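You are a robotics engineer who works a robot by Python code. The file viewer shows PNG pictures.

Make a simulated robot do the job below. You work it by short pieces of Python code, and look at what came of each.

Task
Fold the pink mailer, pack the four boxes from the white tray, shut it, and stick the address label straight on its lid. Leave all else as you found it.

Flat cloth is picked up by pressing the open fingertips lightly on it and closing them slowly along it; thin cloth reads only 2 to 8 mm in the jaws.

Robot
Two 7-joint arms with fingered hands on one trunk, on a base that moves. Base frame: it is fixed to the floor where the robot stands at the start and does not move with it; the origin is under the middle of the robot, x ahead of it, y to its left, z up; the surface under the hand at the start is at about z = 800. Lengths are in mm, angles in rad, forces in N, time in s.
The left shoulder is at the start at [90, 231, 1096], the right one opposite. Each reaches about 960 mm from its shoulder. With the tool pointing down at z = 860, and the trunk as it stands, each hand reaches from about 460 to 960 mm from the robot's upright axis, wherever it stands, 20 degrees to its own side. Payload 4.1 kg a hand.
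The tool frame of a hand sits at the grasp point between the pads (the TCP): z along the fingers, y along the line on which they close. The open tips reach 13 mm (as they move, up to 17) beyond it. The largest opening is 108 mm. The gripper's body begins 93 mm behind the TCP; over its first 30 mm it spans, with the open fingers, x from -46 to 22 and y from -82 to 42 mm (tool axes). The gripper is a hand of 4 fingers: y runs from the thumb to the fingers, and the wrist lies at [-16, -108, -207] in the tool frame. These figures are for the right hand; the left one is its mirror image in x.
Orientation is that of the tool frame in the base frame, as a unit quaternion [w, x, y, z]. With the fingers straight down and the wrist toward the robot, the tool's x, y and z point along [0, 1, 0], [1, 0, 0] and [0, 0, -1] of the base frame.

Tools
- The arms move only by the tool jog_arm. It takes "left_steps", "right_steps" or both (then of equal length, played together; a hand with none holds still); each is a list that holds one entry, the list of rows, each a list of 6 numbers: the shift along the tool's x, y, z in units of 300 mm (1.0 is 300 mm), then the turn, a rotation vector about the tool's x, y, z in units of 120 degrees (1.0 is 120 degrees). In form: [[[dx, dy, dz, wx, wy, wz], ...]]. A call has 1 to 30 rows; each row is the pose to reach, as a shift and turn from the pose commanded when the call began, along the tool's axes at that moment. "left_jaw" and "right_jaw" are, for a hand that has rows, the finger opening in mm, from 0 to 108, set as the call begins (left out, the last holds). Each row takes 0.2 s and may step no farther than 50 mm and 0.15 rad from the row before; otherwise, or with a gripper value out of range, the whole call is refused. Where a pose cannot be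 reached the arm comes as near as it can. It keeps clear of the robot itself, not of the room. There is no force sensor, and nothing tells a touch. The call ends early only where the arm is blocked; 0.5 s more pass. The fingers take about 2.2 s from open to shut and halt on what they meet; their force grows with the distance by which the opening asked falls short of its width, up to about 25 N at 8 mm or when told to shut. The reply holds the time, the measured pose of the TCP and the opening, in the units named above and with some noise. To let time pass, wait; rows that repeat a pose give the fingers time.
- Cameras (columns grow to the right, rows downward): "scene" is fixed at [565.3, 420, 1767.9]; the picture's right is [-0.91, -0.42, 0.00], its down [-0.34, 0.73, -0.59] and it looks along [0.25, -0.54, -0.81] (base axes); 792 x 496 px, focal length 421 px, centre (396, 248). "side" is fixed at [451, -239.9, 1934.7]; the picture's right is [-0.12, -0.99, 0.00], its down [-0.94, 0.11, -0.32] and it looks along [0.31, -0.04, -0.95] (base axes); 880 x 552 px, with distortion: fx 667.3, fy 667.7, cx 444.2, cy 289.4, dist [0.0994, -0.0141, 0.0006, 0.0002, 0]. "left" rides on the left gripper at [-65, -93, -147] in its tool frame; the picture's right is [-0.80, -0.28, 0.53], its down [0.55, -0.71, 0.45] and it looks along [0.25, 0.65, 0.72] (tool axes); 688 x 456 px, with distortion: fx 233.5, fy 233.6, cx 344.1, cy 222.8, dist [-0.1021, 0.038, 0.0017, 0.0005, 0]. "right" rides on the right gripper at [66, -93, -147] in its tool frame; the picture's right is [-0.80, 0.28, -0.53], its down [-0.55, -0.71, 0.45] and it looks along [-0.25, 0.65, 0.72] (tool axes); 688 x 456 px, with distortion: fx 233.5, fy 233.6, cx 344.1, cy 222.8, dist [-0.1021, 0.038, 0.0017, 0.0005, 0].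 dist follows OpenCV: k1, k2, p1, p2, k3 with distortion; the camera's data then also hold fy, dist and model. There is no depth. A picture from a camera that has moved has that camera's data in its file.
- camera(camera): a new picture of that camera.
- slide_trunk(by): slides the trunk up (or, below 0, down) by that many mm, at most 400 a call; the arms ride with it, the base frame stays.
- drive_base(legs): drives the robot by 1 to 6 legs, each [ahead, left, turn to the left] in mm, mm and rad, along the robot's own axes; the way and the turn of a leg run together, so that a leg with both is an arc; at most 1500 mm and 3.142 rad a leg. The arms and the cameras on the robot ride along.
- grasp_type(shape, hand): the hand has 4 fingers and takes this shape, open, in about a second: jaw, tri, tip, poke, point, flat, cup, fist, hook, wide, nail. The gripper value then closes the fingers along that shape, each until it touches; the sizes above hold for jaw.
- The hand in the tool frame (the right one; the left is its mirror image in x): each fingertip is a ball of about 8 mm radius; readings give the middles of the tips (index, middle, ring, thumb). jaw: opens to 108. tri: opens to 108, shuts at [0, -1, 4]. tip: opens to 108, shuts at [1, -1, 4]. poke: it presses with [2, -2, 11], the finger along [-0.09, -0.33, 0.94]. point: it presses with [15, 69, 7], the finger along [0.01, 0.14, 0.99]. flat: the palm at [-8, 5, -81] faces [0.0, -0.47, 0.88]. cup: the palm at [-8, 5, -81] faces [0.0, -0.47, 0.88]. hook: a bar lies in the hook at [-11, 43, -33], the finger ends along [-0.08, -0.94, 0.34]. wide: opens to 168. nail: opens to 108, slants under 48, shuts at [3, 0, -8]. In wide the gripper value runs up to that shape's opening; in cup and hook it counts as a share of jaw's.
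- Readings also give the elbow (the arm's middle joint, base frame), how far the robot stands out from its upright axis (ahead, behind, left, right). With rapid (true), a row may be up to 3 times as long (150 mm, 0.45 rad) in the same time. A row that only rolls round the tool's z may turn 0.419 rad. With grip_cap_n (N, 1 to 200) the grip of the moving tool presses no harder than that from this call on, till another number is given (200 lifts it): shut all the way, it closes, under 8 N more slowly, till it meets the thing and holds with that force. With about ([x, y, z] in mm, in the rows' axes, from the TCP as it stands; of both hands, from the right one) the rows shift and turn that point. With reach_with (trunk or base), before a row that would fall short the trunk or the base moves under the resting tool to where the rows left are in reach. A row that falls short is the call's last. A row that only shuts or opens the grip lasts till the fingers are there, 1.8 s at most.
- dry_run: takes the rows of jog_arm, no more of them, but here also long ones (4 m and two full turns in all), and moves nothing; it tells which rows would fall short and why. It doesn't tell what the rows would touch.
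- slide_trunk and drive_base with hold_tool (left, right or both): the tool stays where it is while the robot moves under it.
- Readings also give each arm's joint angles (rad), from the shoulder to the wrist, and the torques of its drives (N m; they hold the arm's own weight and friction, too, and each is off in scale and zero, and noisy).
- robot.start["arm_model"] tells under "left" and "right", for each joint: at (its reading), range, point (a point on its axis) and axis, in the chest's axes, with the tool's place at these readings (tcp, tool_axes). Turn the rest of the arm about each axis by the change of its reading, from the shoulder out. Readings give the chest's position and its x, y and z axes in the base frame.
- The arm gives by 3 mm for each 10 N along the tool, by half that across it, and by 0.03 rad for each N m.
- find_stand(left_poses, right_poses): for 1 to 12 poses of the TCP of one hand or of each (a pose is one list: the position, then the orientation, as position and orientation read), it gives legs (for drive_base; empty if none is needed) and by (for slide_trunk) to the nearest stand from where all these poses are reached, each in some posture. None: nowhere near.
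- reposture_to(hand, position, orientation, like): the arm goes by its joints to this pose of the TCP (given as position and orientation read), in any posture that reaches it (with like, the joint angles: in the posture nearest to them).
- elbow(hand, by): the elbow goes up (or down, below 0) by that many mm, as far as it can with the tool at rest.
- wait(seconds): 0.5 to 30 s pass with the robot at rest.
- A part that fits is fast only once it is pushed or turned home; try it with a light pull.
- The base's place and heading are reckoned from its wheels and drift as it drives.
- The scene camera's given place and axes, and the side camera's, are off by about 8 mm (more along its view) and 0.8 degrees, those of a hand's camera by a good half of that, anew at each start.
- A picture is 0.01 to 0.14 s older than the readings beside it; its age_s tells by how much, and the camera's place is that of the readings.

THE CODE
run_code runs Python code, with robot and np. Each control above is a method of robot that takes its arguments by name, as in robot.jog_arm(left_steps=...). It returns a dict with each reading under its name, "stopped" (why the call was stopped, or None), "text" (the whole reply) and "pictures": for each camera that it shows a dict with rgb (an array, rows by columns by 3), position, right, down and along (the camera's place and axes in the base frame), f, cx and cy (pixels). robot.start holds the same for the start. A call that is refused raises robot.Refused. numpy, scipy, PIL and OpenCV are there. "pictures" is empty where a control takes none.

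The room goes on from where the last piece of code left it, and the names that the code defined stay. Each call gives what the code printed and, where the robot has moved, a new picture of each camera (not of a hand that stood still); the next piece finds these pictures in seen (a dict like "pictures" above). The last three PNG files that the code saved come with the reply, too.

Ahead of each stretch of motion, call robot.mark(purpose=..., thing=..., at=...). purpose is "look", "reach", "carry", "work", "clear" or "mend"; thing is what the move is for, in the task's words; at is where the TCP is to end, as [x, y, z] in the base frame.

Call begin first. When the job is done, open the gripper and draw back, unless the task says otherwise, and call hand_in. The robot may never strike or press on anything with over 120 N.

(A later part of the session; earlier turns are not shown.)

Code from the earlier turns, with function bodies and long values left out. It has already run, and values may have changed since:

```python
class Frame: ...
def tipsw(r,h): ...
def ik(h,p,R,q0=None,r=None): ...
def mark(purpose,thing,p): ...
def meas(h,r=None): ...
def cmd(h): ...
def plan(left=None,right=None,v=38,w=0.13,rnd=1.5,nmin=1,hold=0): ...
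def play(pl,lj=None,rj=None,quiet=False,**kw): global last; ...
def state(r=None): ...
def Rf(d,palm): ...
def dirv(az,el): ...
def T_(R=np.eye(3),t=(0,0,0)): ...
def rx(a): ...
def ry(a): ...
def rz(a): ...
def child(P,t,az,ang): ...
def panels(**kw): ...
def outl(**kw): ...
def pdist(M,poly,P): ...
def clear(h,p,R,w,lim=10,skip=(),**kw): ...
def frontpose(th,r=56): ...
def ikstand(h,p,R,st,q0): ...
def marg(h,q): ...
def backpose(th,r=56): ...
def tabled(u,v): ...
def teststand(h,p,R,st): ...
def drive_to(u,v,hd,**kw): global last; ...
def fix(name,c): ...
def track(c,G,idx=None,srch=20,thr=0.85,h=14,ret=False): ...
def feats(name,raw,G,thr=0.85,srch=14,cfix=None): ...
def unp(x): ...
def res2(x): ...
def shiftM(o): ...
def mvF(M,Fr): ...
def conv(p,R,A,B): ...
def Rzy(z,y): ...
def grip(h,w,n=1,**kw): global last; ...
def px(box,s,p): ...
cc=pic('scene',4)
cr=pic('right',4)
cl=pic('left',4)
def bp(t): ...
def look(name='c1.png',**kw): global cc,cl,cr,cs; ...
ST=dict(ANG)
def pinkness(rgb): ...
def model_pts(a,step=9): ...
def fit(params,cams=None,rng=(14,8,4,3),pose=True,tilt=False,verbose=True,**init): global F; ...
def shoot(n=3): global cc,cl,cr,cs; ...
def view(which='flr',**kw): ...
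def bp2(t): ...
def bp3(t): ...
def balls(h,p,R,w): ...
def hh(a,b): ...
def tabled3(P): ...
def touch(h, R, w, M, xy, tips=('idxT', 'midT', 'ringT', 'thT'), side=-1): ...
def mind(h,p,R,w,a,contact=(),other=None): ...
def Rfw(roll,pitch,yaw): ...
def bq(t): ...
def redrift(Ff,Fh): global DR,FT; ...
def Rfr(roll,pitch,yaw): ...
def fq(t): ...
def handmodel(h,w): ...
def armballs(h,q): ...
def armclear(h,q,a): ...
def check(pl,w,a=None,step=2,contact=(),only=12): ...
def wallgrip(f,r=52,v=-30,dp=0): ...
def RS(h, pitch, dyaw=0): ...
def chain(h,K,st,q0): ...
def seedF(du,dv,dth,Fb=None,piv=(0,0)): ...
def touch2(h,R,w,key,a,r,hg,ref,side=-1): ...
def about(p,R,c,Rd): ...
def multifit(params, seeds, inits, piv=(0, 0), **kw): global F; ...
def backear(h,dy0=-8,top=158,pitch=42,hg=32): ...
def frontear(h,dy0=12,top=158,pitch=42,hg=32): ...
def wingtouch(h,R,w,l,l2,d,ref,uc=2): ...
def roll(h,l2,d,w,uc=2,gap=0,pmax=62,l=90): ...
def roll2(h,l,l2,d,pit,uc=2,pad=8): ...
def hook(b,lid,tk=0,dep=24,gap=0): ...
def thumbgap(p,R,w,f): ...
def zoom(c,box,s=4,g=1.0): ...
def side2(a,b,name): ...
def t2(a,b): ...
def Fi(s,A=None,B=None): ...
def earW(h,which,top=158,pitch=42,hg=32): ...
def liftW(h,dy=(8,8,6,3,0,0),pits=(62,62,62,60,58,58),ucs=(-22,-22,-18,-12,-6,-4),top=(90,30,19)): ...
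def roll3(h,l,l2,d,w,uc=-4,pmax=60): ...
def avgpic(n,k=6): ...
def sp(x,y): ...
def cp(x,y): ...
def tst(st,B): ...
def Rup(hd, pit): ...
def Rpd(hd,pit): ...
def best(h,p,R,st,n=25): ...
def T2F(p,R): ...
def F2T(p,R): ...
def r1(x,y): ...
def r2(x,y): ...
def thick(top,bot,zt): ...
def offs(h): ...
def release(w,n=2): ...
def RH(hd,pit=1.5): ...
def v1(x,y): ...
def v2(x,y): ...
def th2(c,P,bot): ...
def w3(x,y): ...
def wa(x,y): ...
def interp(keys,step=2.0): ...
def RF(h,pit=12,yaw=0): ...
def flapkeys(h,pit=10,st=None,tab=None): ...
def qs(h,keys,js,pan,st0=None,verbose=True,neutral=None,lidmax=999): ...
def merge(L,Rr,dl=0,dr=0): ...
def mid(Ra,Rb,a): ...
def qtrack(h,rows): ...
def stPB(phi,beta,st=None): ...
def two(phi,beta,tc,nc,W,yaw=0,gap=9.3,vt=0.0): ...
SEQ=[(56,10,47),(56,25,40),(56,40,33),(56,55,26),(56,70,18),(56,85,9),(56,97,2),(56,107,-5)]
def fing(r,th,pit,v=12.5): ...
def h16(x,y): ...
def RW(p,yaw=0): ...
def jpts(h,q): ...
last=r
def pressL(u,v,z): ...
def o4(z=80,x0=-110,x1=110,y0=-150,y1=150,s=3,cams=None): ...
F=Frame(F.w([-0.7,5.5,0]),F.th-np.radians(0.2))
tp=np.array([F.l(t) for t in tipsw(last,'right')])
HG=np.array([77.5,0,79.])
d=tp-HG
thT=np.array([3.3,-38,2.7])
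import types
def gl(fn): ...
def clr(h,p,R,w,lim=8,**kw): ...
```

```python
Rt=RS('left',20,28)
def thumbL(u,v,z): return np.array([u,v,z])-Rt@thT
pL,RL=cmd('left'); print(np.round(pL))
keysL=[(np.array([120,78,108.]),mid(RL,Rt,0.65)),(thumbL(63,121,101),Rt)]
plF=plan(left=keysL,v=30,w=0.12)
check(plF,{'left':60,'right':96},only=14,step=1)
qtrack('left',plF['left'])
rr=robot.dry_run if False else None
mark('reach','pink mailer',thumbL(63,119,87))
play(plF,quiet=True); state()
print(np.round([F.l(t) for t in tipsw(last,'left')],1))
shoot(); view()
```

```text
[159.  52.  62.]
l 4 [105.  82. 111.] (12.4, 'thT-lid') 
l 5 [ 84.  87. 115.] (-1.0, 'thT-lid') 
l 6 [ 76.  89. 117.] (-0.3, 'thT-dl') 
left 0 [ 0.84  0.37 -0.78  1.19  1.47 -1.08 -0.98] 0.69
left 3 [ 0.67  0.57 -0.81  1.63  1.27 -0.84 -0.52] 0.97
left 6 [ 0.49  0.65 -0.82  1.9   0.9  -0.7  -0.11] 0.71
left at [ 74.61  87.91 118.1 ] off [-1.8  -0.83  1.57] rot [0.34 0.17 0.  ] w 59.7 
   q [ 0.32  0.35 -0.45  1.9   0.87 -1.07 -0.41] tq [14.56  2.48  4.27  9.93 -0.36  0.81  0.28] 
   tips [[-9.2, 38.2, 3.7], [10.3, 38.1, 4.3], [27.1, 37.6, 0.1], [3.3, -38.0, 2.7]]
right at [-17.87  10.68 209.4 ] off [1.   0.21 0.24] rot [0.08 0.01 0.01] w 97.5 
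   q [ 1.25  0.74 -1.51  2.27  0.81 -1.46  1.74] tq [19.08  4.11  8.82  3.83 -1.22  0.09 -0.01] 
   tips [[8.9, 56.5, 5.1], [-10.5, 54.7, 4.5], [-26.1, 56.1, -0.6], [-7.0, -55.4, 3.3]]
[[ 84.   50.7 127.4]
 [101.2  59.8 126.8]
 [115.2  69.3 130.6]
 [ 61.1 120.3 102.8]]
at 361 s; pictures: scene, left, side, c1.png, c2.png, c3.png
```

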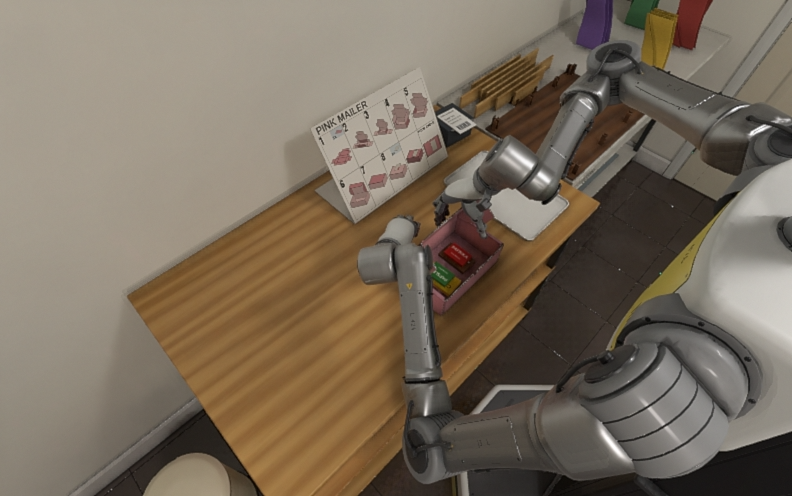

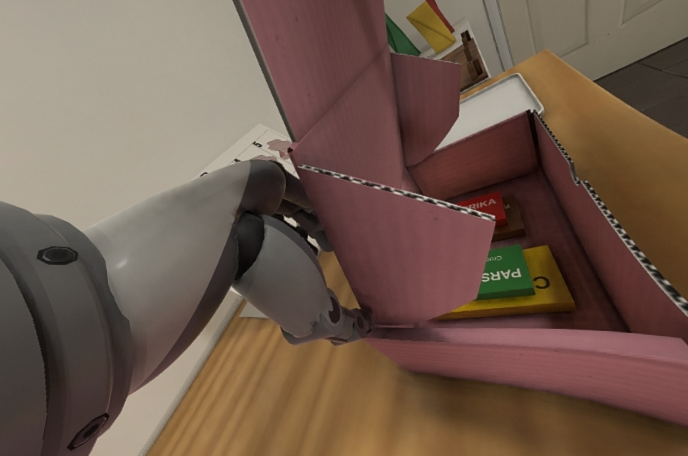

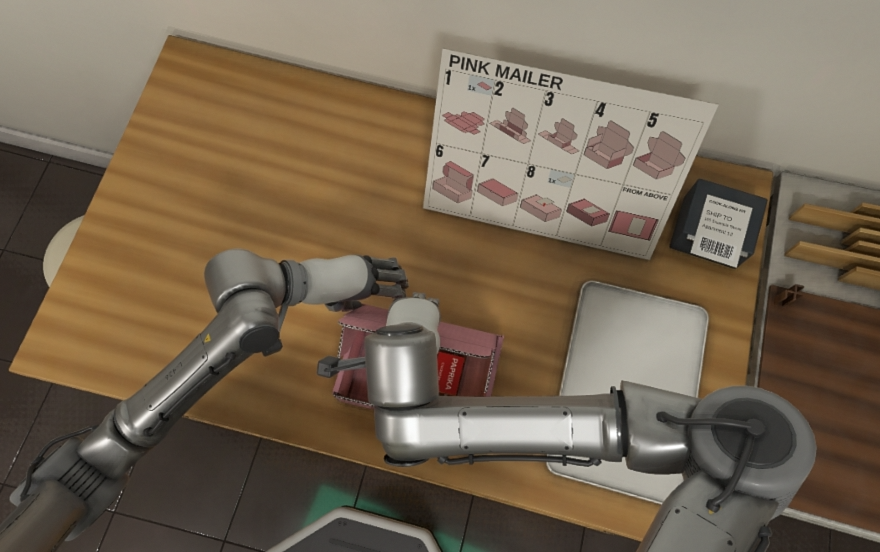

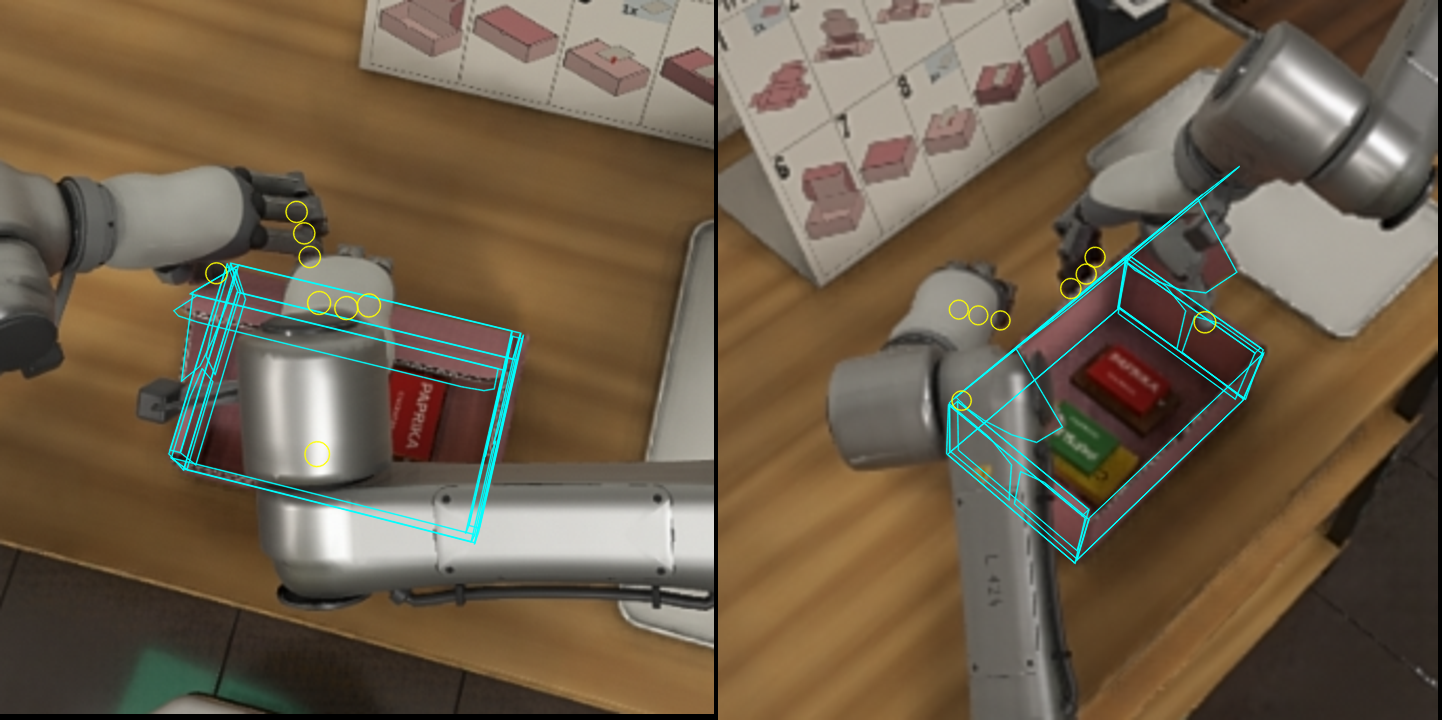

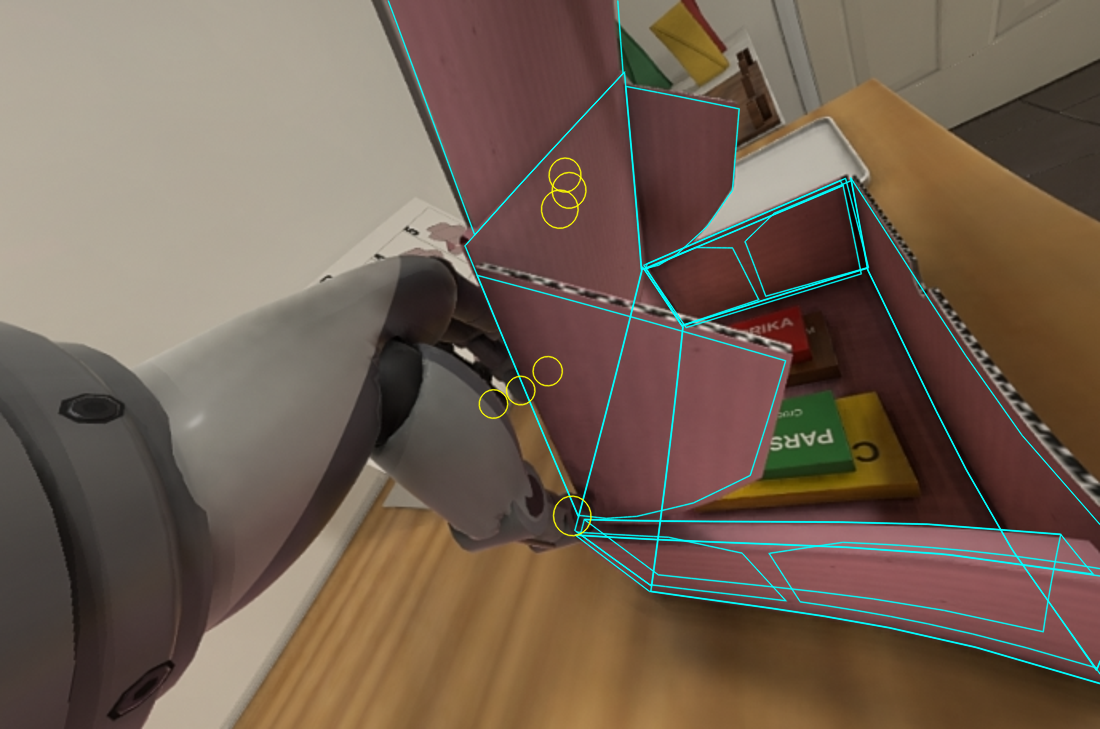

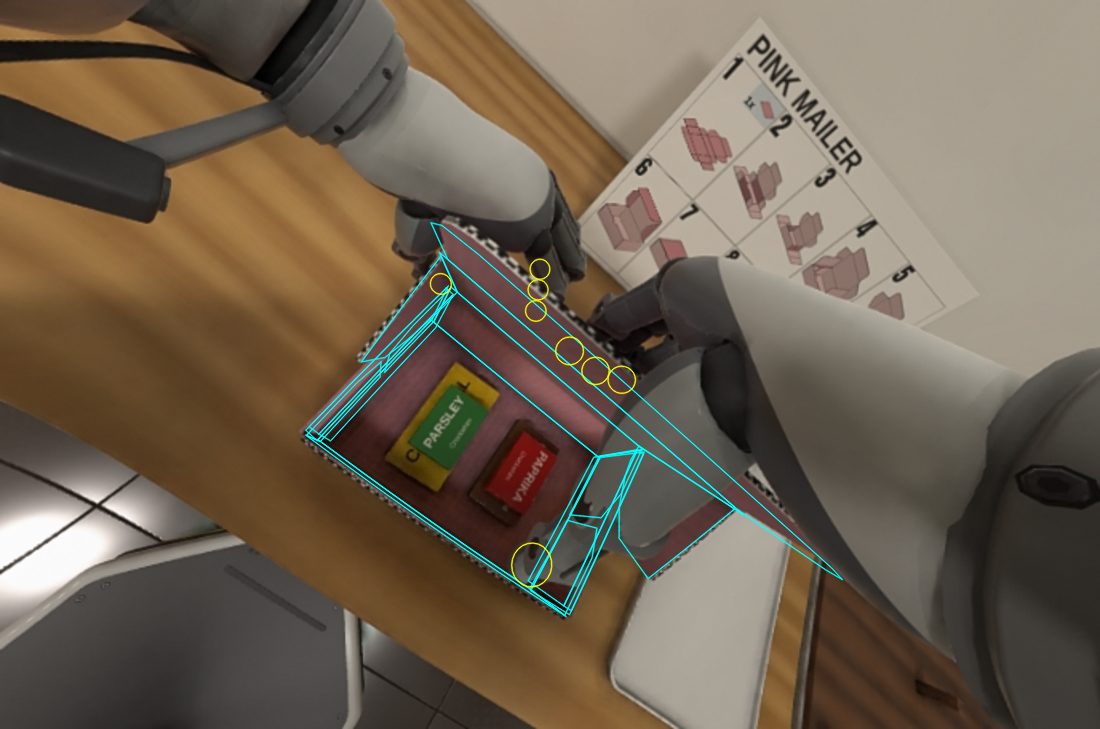

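```python
Fk=F; STk=dict(ST)
fit(['lid','tuck','dl','dr','f','b'],cams=dict(left=cl,right=cr))
print(np.round([F.l(t) for t in tipsw(last,'left')],1))
c8=avgpic('side',4); s8=cc
o4(cams=[cl,cr])
```

```text
{'lid': '23.4(0.6)', 'tuck': '1.8(0.6)', 'dl': '90.8(0.4)', 'dr': '89.4(0.8)', 'f': '87.6(0.2)', 'b': '90.3(0.4)'} shift [-1.24  1.08  0.51 -0.    0.    0.  ] in table [ -27.69 -341.48] 1.17 n [('left', 97), ('right', 88)] med 0.61
[[ 85.6  48.9 127.4]
 [103.   57.8 126.8]
 [117.   67.2 130.6]
 [ 63.5 118.6 102.8]]
at 361 s; pictures: z1.png
```

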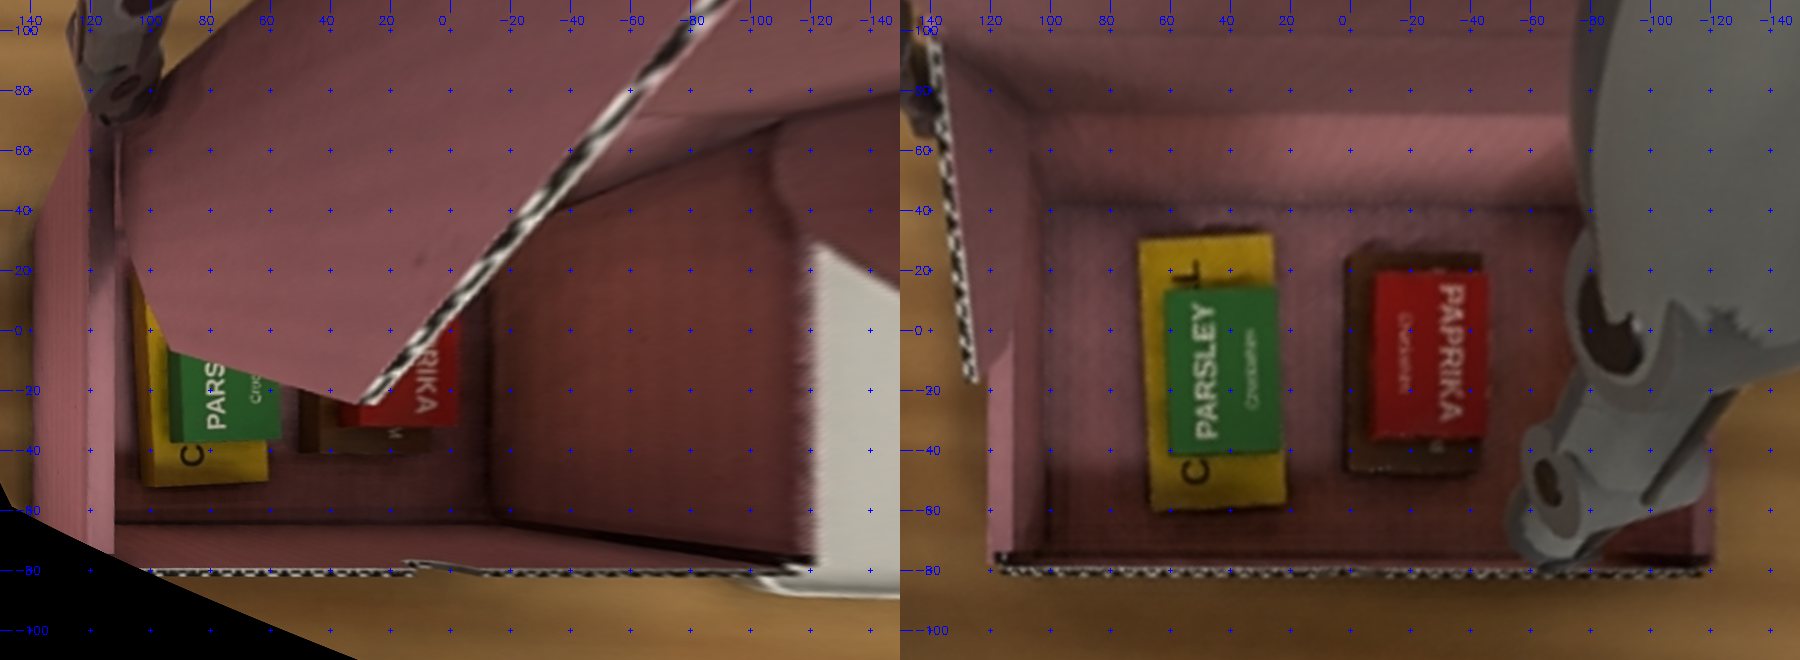

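```python
off=meas('left')[0]-cmd('left')[0]; print(np.round(off,1))
Rt=cmd('left')[1]
mark('work','pink mailer',thumbL(63,120,85))
plG=plan(left=[(thumbL(63.5,120.3,91),Rt,8),(thumbL(63.5,120.3,85),Rt,4)],rnd=0)
play(plG,quiet=True); state()
print(np.round([F.l(t) for t in tipsw(last,'left')],1))
ST.update(b=89.5,lid=24.5); HG=np.array([76.7,0,79.])
tp=np.array([F.l(t) for t in tipsw(last,'right')]); d=tp-HG
print(np.round(tp,1),np.hypot(d[:,0],d[:,2]), np.degrees(np.arctan2(-d[:,0],d[:,2])))
def fing2(r,th,pit,v=12.5,w=106):
    p,R=fing(r,th,pit,v); return p-R[:,1]*(w-96)/2,R
for k in [(122,24,-13),(121,32,-15),(121,42,-17),(121,51.5,-19)]:
    p,R=fing2(*k); print(k,np.round(p,1),clr('right',p,R,106,lim=10,lid=k[1]+4.2+0.5,tuck=1))
for W_ in (96,100,106):
    out=[]
    for ph,be,ps in SEQ:
        p,R,pt=two(ph,be,73+8.9*np.sin(np.radians(ps)),8.9*np.cos(np.radians(ps)),W_,8)
        f_=p+R@np.array([9,W_/2+8,4]); d=f_-HG
        out.append((round(float(pt)),round(float(np.hypot(d[0],d[2])))))
    print(W_,out)
```

```text
[-1.8 -0.8  1.6]
left at [ 74.87  87.22 106.3 ] off [-1.76 -0.7   5.77] rot [0.74 0.09 0.05] w 58.8 
   q [ 0.32  0.35 -0.46  1.88  0.87 -1.05 -0.43] tq [10.66  1.65  1.95  6.02 -0.47  0.2   0.07] 
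   tips [[-9.2, 38.2, 3.7], [10.3, 38.1, 4.3], [27.1, 37.6, 0.1], [3.9, -36.6, 2.7]]
right at [-17.36   9.66 209.5 ] off [0.18 0.12 0.34] rot [ 0.06  0.01 -0.15] w 96.5 
   q [ 1.25  0.74 -1.51  2.27  0.81 -1.46  1.73] tq [19.4   3.45  9.28  3.92 -1.15  0.26 -0.05] 
   tips [[9.4, 56.1, 3.9], [-10.5, 54.7, 4.5], [-26.1, 56.1, -0.6], [-7.0, -55.4, 3.3]]
[[ 83.9  49.9 115.4]
 [101.2  58.8 114.9]
 [115.3  68.2 118.8]
 [ 62.8 118.9  91.7]]
[[ 35.   25.  193.1]
 [ 35.8   5.1 192.8]
 [ 40.  -10.2 197.4]
 [-71.   -3.4 218.7]] [121.45 120.94 123.99 203.31] [20.06 19.78 17.22 46.58]
(122, 24, -13) [-30.9  11.8 208.1] ['idxT-lid -1o']
(121, 32, -15) [-44.7  11.8 201.3] ['idxT-lid -1o', 'th1-tuck 10i']
(121, 42, -17) [-60.9  11.8 190.6] ['idxT-lid -1o', 'th2-tuck 8o']
(121, 51.5, -19) [-73.8  11.8 178. ] ['idxT-lid -1o', 'th3-tuck 6i']
96 [(-23, 122), (-13, 123), (-3, 121), (6, 117), (13, 110), (17, 97), (17, 82), (16, 67)]
100 [(-24, 119), (-14, 119), (-4, 117), (4, 112), (11, 104), (14, 91), (15, 76), (13, 62)]
106 [(-24, 113), (-15, 112), (-6, 110), (2, 105), (8, 96), (12, 82), (12, 68), (10, 53)]
at 363 s; pictures: scene, left, side
```

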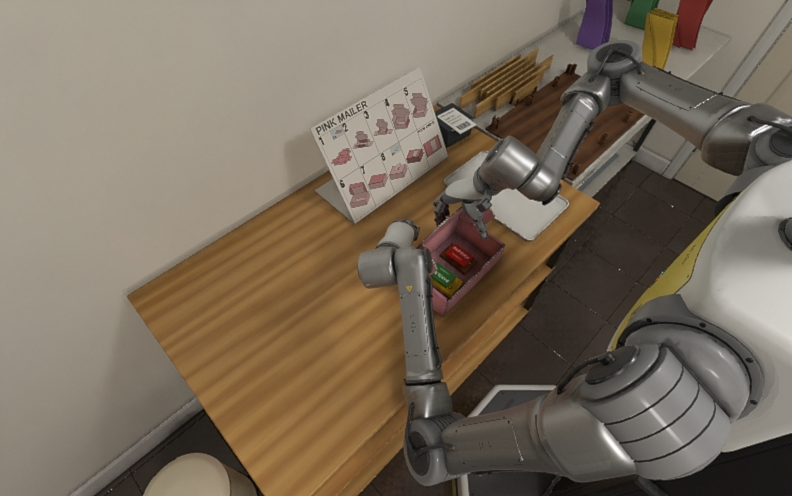

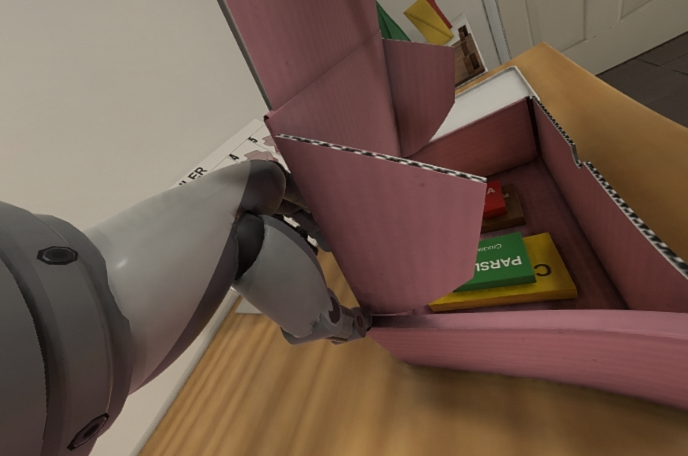

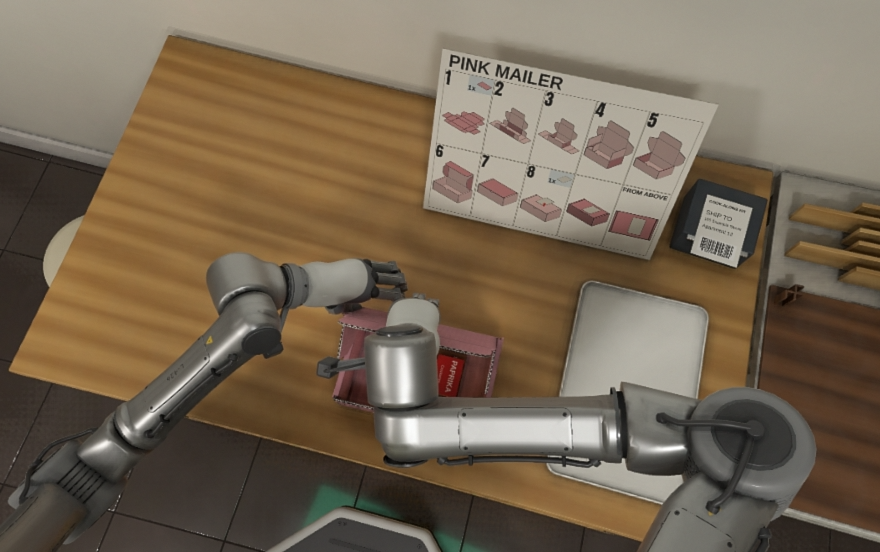

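```python
mark('work','pink mailer lid',fing2(121,51.5,-19)[0])
plH=plan(right=[fing2(*k) for k in [(121,24,-13),(120.5,31,-14.5),(120,38,-16)]],v=11,w=0.06)
print(len(plH['right']))
play(plH,rj=106,quiet=True); state()
ST.update(lid=42,tuck=1); shoot()
fit(['lid','tuck','dl','dr'])
print(np.round([F.l(t) for t in tipsw(last,'right')],1))
view()
```

```text
6
left at [ 75.76  86.8  107.1 ] off [-0.87 -1.12  6.57] rot [ 0.69 -0.07 -0.05] w 60.2 
   q [ 0.32  0.35 -0.46  1.88  0.87 -1.05 -0.43] tq [ 9.26  3.58  1.94  5.71 -0.29 -0.3   0.1 ] 
   tips [[-9.2, 38.2, 3.7], [10.3, 38.1, 4.3], [27.1, 37.6, 0.1], [3.5, -38.3, 3.3]]
right at [-52.87  12.92 195.4 ] off [1.28 1.09 1.18] rot [ 0.12 -0.29  0.14] w 102.7 
   q [ 1.22  0.72 -1.53  2.33  0.81 -1.49  1.76] tq [18.09  3.59  8.46  5.38 -0.94  0.66 -0.06] 
   tips [[8.2, 59.7, 4.2], [-10.3, 61.0, 3.8], [-25.8, 60.6, 0.3], [-6.7, -60.1, 2.5]]
{'lid': '40.9(0.2)', 'tuck': '-2.1(0.6)', 'dl': '89.4(0.4)', 'dr': '87.6(0.4)'} shift [-4.59 -4.26  0.25 -0.    0.   -0.  ] in table [ -32.2  -345.84] 1.42 n [('side', 61), ('scene', 72), ('left', 33), ('right', 49)] med 0.71
[[   6.5   33.3  175.2]
 [  10.4   15.1  175.2]
 [  13.    -0.1  178.7]
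 [-105.3    2.7  209.2]]
at 364 s; pictures: scene, right, side, c1.png, c2.png, c3.png
```

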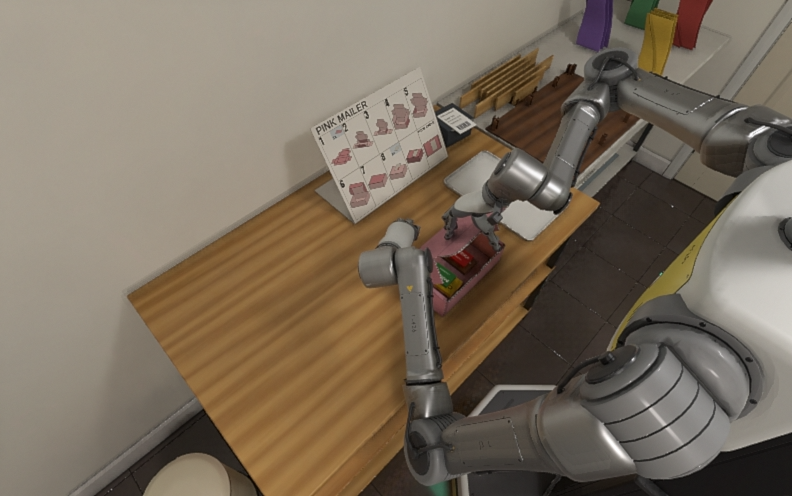

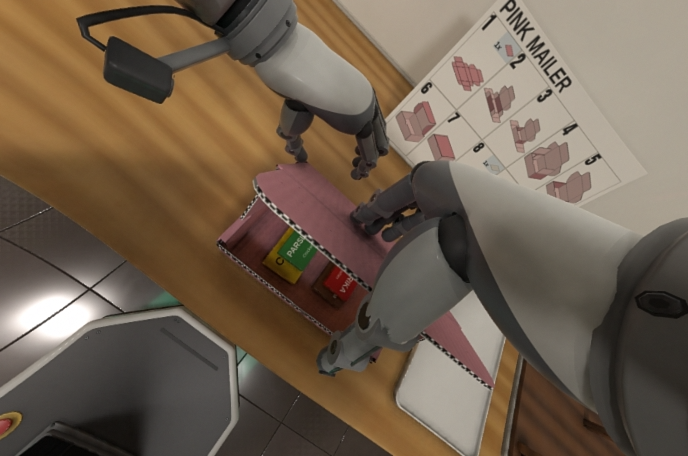

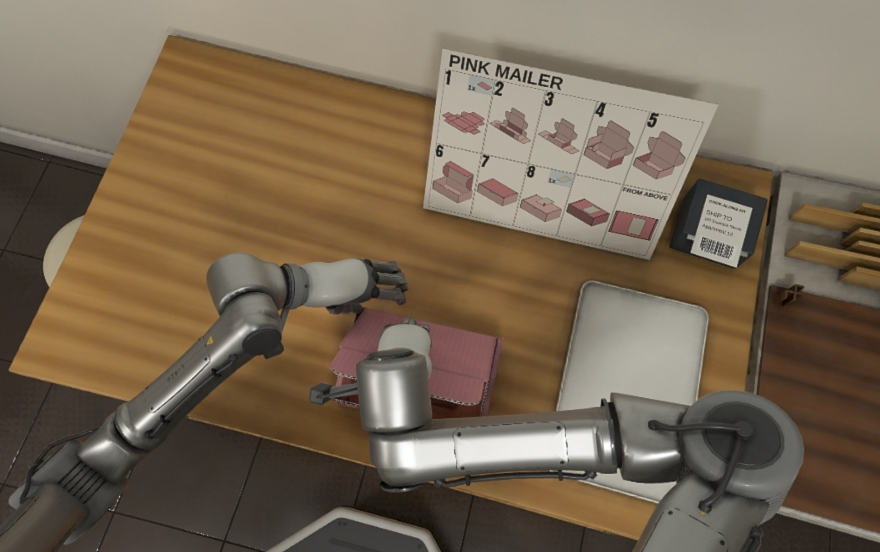

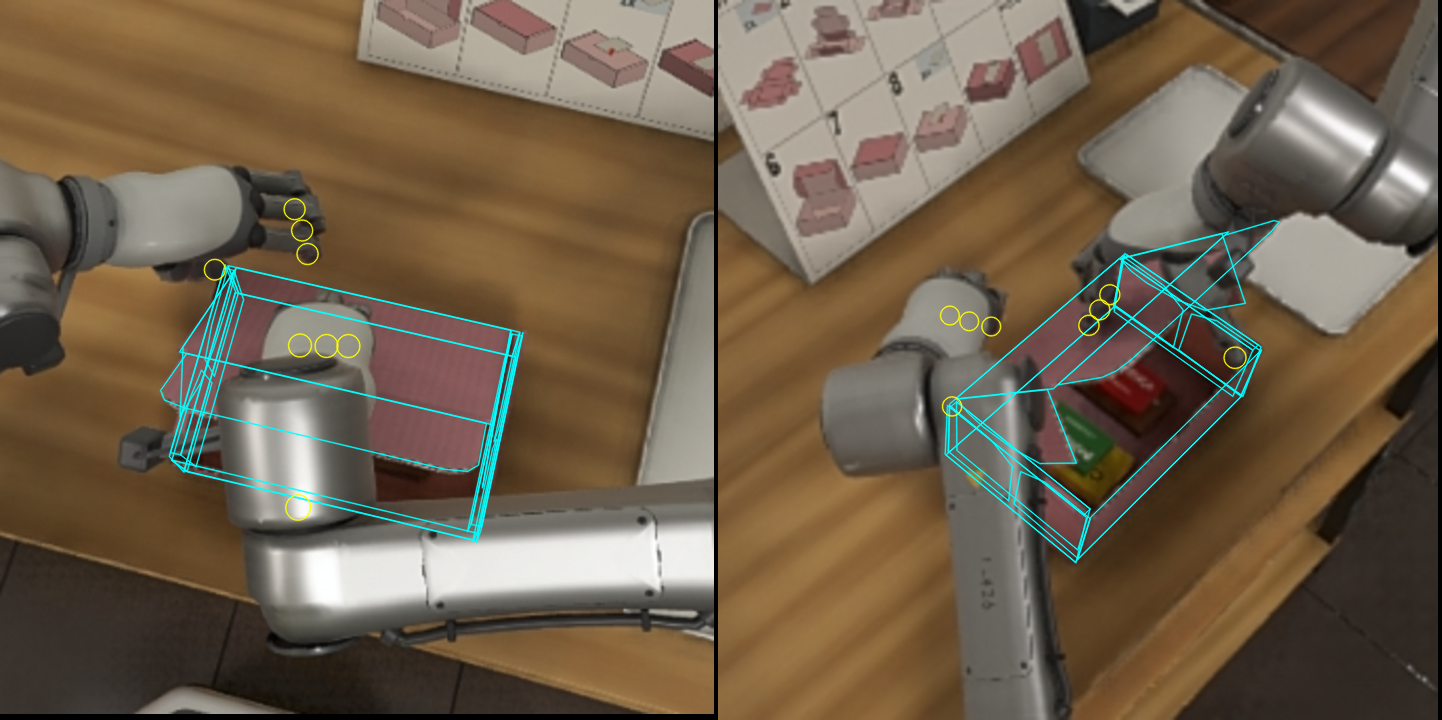

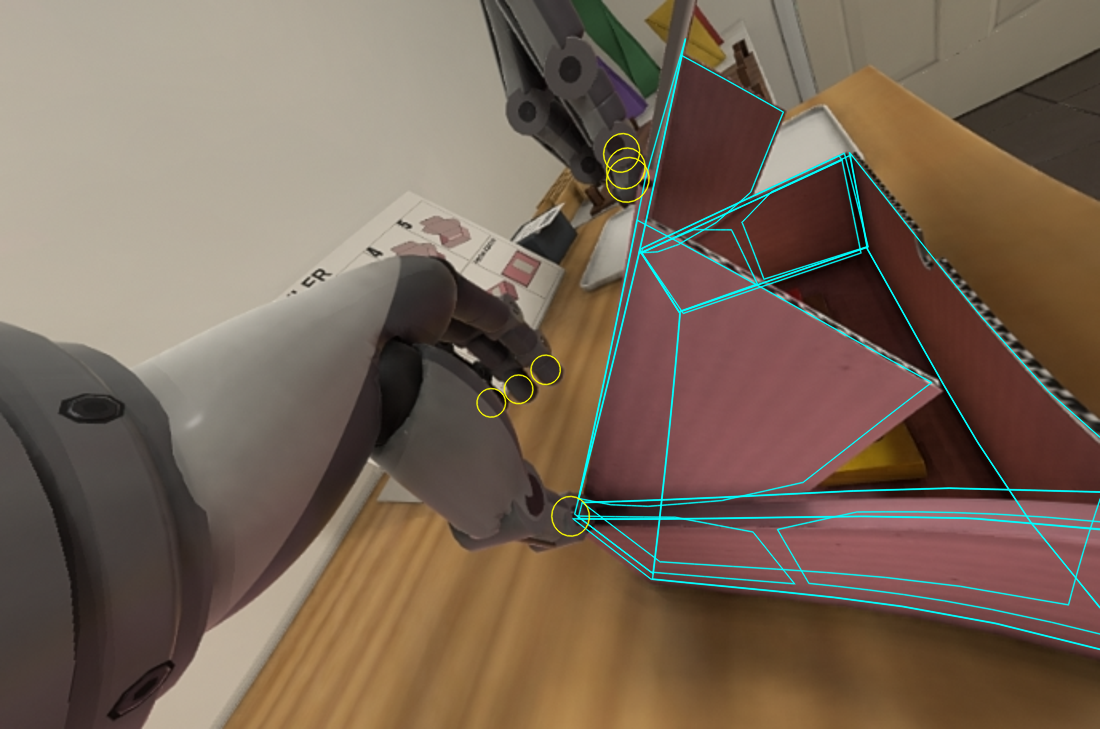

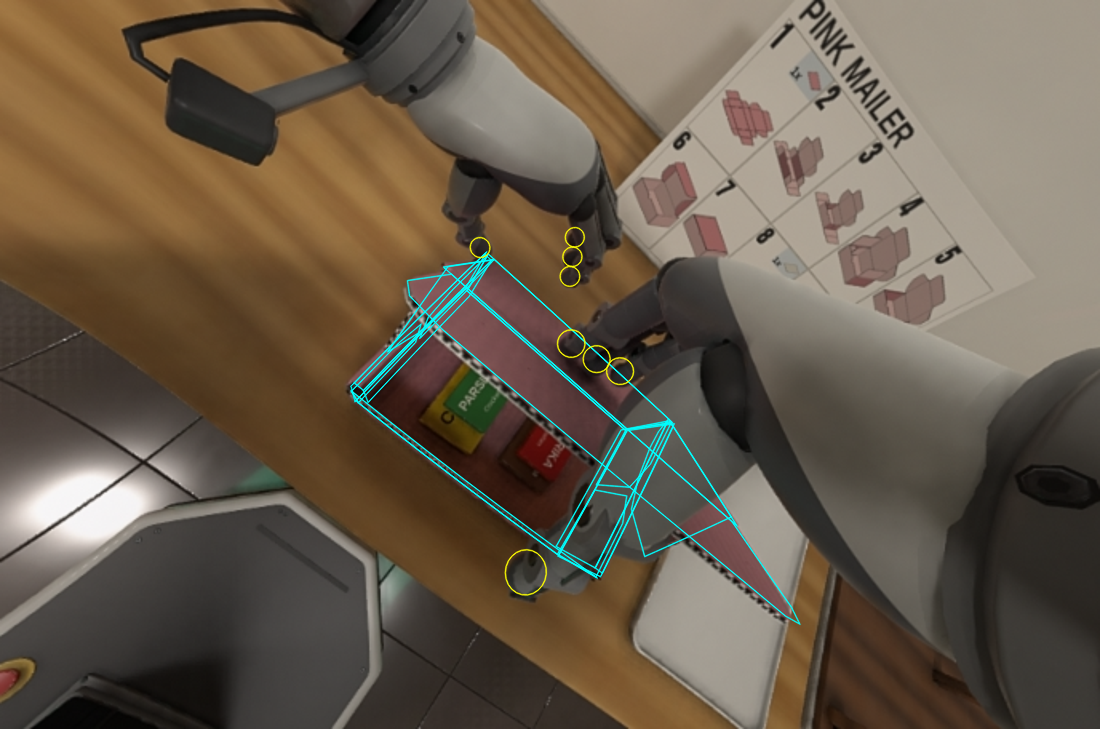

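```python
F=Frame(F.w([2.5,4,0]),F.th); ST.update(dl=90.5,dr=89)
fit(['lid','tuck','dl','dr'],cams=dict(left=cl,right=cr))
print(np.round([F.l(t) for t in tipsw(last,'left')],1))
a=zoom(cl,(390,20,560,190),5,1.6); b=zoom(avgpic('side',5),(430,320,520,430),8,1.4); side2(a,b,'z1.png')
ST.update(b=89.5)
ks=[fing2(120,51.5,-19)]+[two(ph,be,73+8.9*np.sin(np.radians(ps)),8.9*np.cos(np.radians(ps)),98,8)[:2] for ph,be,ps in SEQ]+[two(ph,be,tc,9,98,8)[:2] for ph,be,tc in [(59,107,65),(63,106,56),(67,104,48)]]
qR=np.array(last['right_joint angles']); qL=np.array(last['left_joint angles'])
for du,dT in [(0,0),(0,40),(0,70),(0,100),(60,0)]:
    q=qR.copy(); ms=[]
    for p,R in ks:
        q,pe,re_=ik('right',p+np.array([du,0,-dT]),R,q); ms.append(round(float(marg('right',q)),2) if pe<1 else -1)
    ql,pe,re_=ik('left',np.array([du+98,25,45.-dT]),RS('left',8),np.array([0.8,0.24,-0.55,1.13,1.28,-1.26,-1.06]))
    pk,Rk=T2F(np.array([282,-775,73.-dT]),Rup(-5,0)); q1,pe1,_=ik('right',pk,Rk,np.array([0.6,0.9,-0.9,1.4,0.3,-0.7,-2.1]))
    q2,pe2,_=ik('right',np.array([du-45,0,112.-dT]),Rup(0,18),q1)
    print(du,dT,ms,'L',round(pe,1),round(float(marg('left',ql)),2),'pick',np.round(q1,2),round(pe1),'place',np.round(q2,2),round(pe2))
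```

```text
{'lid': '40.5(0.2)', 'tuck': '-0.9(0.6)', 'dl': '91.4(0.4)', 'dr': '96.1(3.3)'} shift [-4.37 -1.66 -0.26 -0.    0.    0.  ] in table [ -34.13 -343.55] 1.16 n [('left', 41), ('right', 48)] med 0.54
[[ 91.2  51.4 116.3]
 [108.5  60.3 115.8]
 [122.6  69.7 119.7]
 [ 69.3 121.5  91.3]]
0 0 [0.27, 0.32, 0.25, 0.23, 0.28, 0.39, 0.45, 0.49, 0.52, 0.52, 0.53, 0.53] L 0.0 0.8 pick [ 0.72  0.79 -1.25  0.84 -0.08 -0.21 -1.49] 0 place [ 0.57  0.48 -1.49  2.17 -0.03 -1.73 -1.51] 0
0 40 [0.33, 0.38, 0.32, 0.32, 0.41, 0.48, 0.54, 0.58, 0.61, 0.62, 0.62, 0.62] L 0.0 0.75 pick [ 0.68  0.63 -1.08  0.58 -0.25 -0.07 -1.49] 0 place [ 0.42  0.44 -1.4   2.06 -0.14 -1.63 -1.63] 0
0 70 [0.39, 0.43, 0.38, 0.4, 0.48, 0.55, 0.62, 0.66, 0.69, 0.68, 0.68, 0.68] L 0.0 0.7 pick [ 0.69  0.46 -0.84  0.33 -0.02  0.03 -1.98] 0 place [ 0.28  0.38 -1.3   1.96 -0.24 -1.53 -1.75] 0
0 100 [0.46, 0.49, 0.45, 0.46, 0.56, 0.63, 0.7, 0.7, 0.7, 0.7, 0.7, 0.7] L 0.0 0.58 pick [ 0.82  0.41 -1.24  0.28  1.56  0.02 -2.98] 9 place [-0.21 -0.03 -0.46  1.97  2.83  1.22  0.35] 0
60 0 [0.43, 0.49, 0.41, 0.37, 0.4, 0.48, 0.55, 0.6, 0.64, 0.64, 0.64, 0.63] L 0.0 0.6 pick [ 0.72  0.79 -1.25  0.84 -0.08 -0.21 -1.49] 0 place [ 0.82  0.54 -1.59  2.09  0.17 -1.58 -1.34] 0
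at 364 s; pictures: z1.png
```

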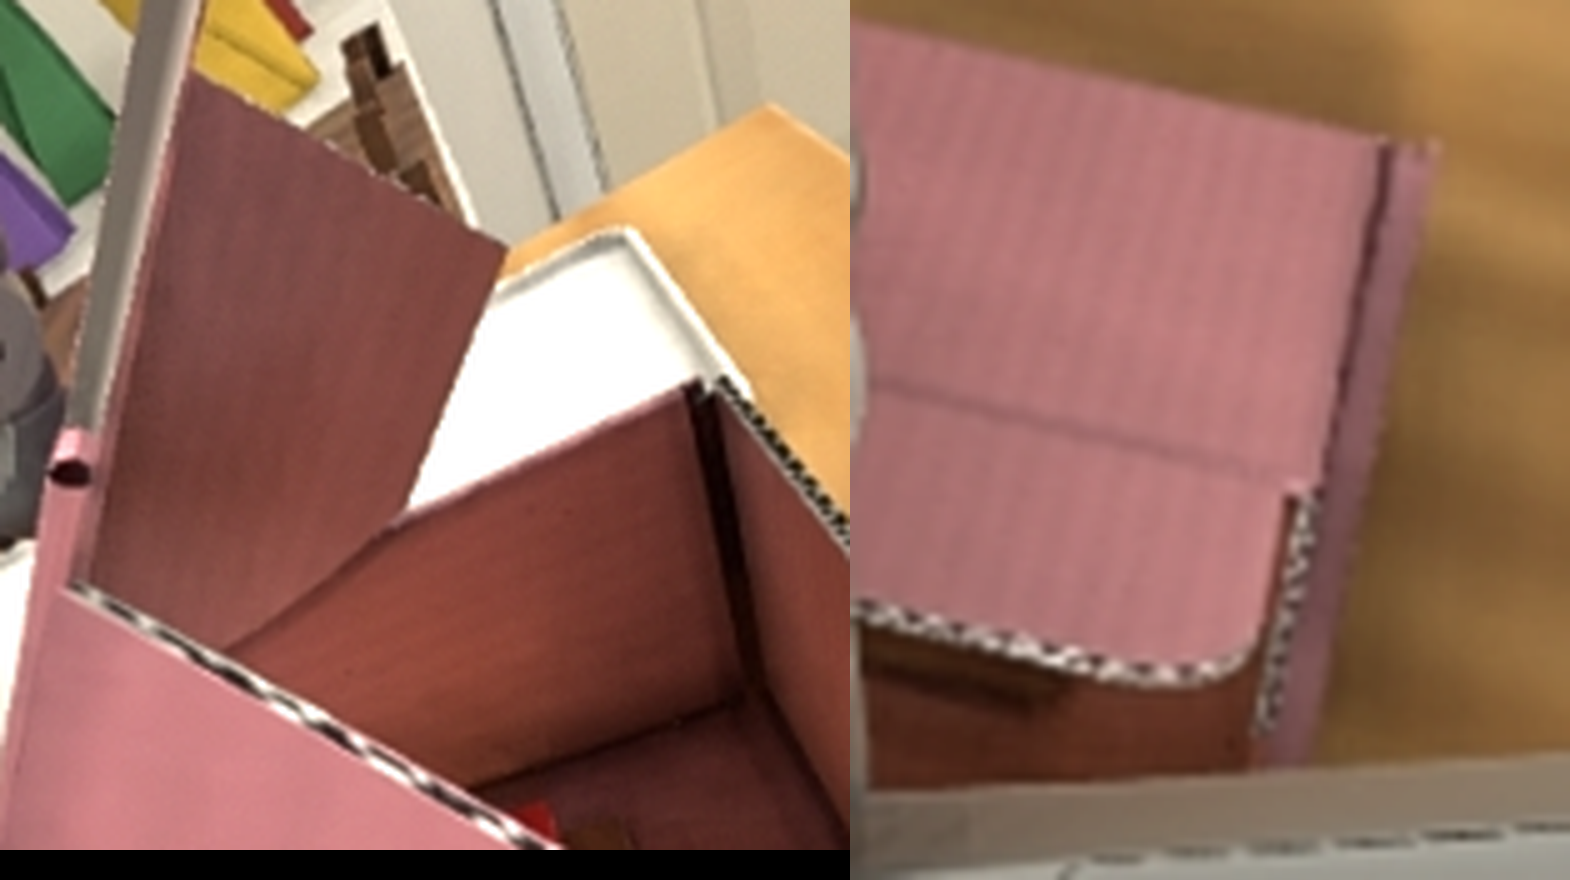

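```python
ST.update(dr=89.5,dl=91)
tp=np.array([F.l(t) for t in tipsw(last,'right')]); d=tp-HG
print(np.round(tp,1),np.hypot(d[:,0],d[:,2]), np.degrees(np.arctan2(-d[:,0],d[:,2])))
plH=plan(right=[fing2(*k,w=104) for k in [(118,44,-17.5),(118,52,-20)]],v=11,w=0.06)
print(len(plH['right']))
play(plH,quiet=True); state()
ST.update(lid=56.5,tuck=1); shoot()
fit(['lid','tuck'],cams=dict(left=cl,right=cr))
print(np.round([F.l(t) for t in tipsw(last,'right')],1)); print(np.round([F.l(t) for t in tipsw(last,'left')],1))
view()
```

```text
[[   8.2   31.   175.2]
 [  12.2   12.9  175.2]
 [  14.9   -2.4  178.7]
 [-103.4   -0.1  209.2]] [118.11 115.86 117.28 222.25] [35.45 33.85 31.79 54.13]
5
left at [ 82.66  88.69 105.3 ] off [-0.42 -1.18  4.77] rot [ 0.7  -0.09 -0.16] w 60.4 
   q [ 0.31  0.35 -0.46  1.88  0.87 -1.05 -0.43] tq [10.86  2.53  2.53  6.29 -0.35 -0.02  0.12] 
   tips [[-9.2, 38.2, 3.7], [10.3, 38.1, 4.3], [27.1, 37.6, 0.1], [4.6, -39.9, 2.6]]
right at [-69.83  12.4  176.3 ] off [0.94 0.42 0.37] rot [-0.08 -0.13  0.11] w 103.1 
   q [ 1.21  0.72 -1.55  2.33  0.85 -1.48  1.77] tq [16.88  4.79  7.53  4.49 -0.75 -0.05 -0.1 ] 
   tips [[9.6, 61.9, 3.9], [-9.1, 60.8, 4.3], [-25.8, 60.6, 0.3], [-6.7, -60.1, 2.5]]
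{'lid': '55.8(0.2)', 'tuck': '1.2(0.9)'} shift [-0.4   0.15  0.36 -0.   -0.    0.  ] in table [ -34.53 -343.41] 1.52 n [('left', 23), ('right', 34)] med 0.38
[[ -14.3   29.8  151.6]
 [ -12.9   11.1  151.6]
 [  -9.5   -5.2  155.5]
 [-125.3   -1.7  194.4]]
[[ 92.3  50.6 114.5]
 [109.7  59.4 114. ]
 [123.8  68.6 117.9]
 [ 71.1 122.9  89.6]]
at 366 s; pictures: scene, right, side, c1.png, c2.png, c3.png
```

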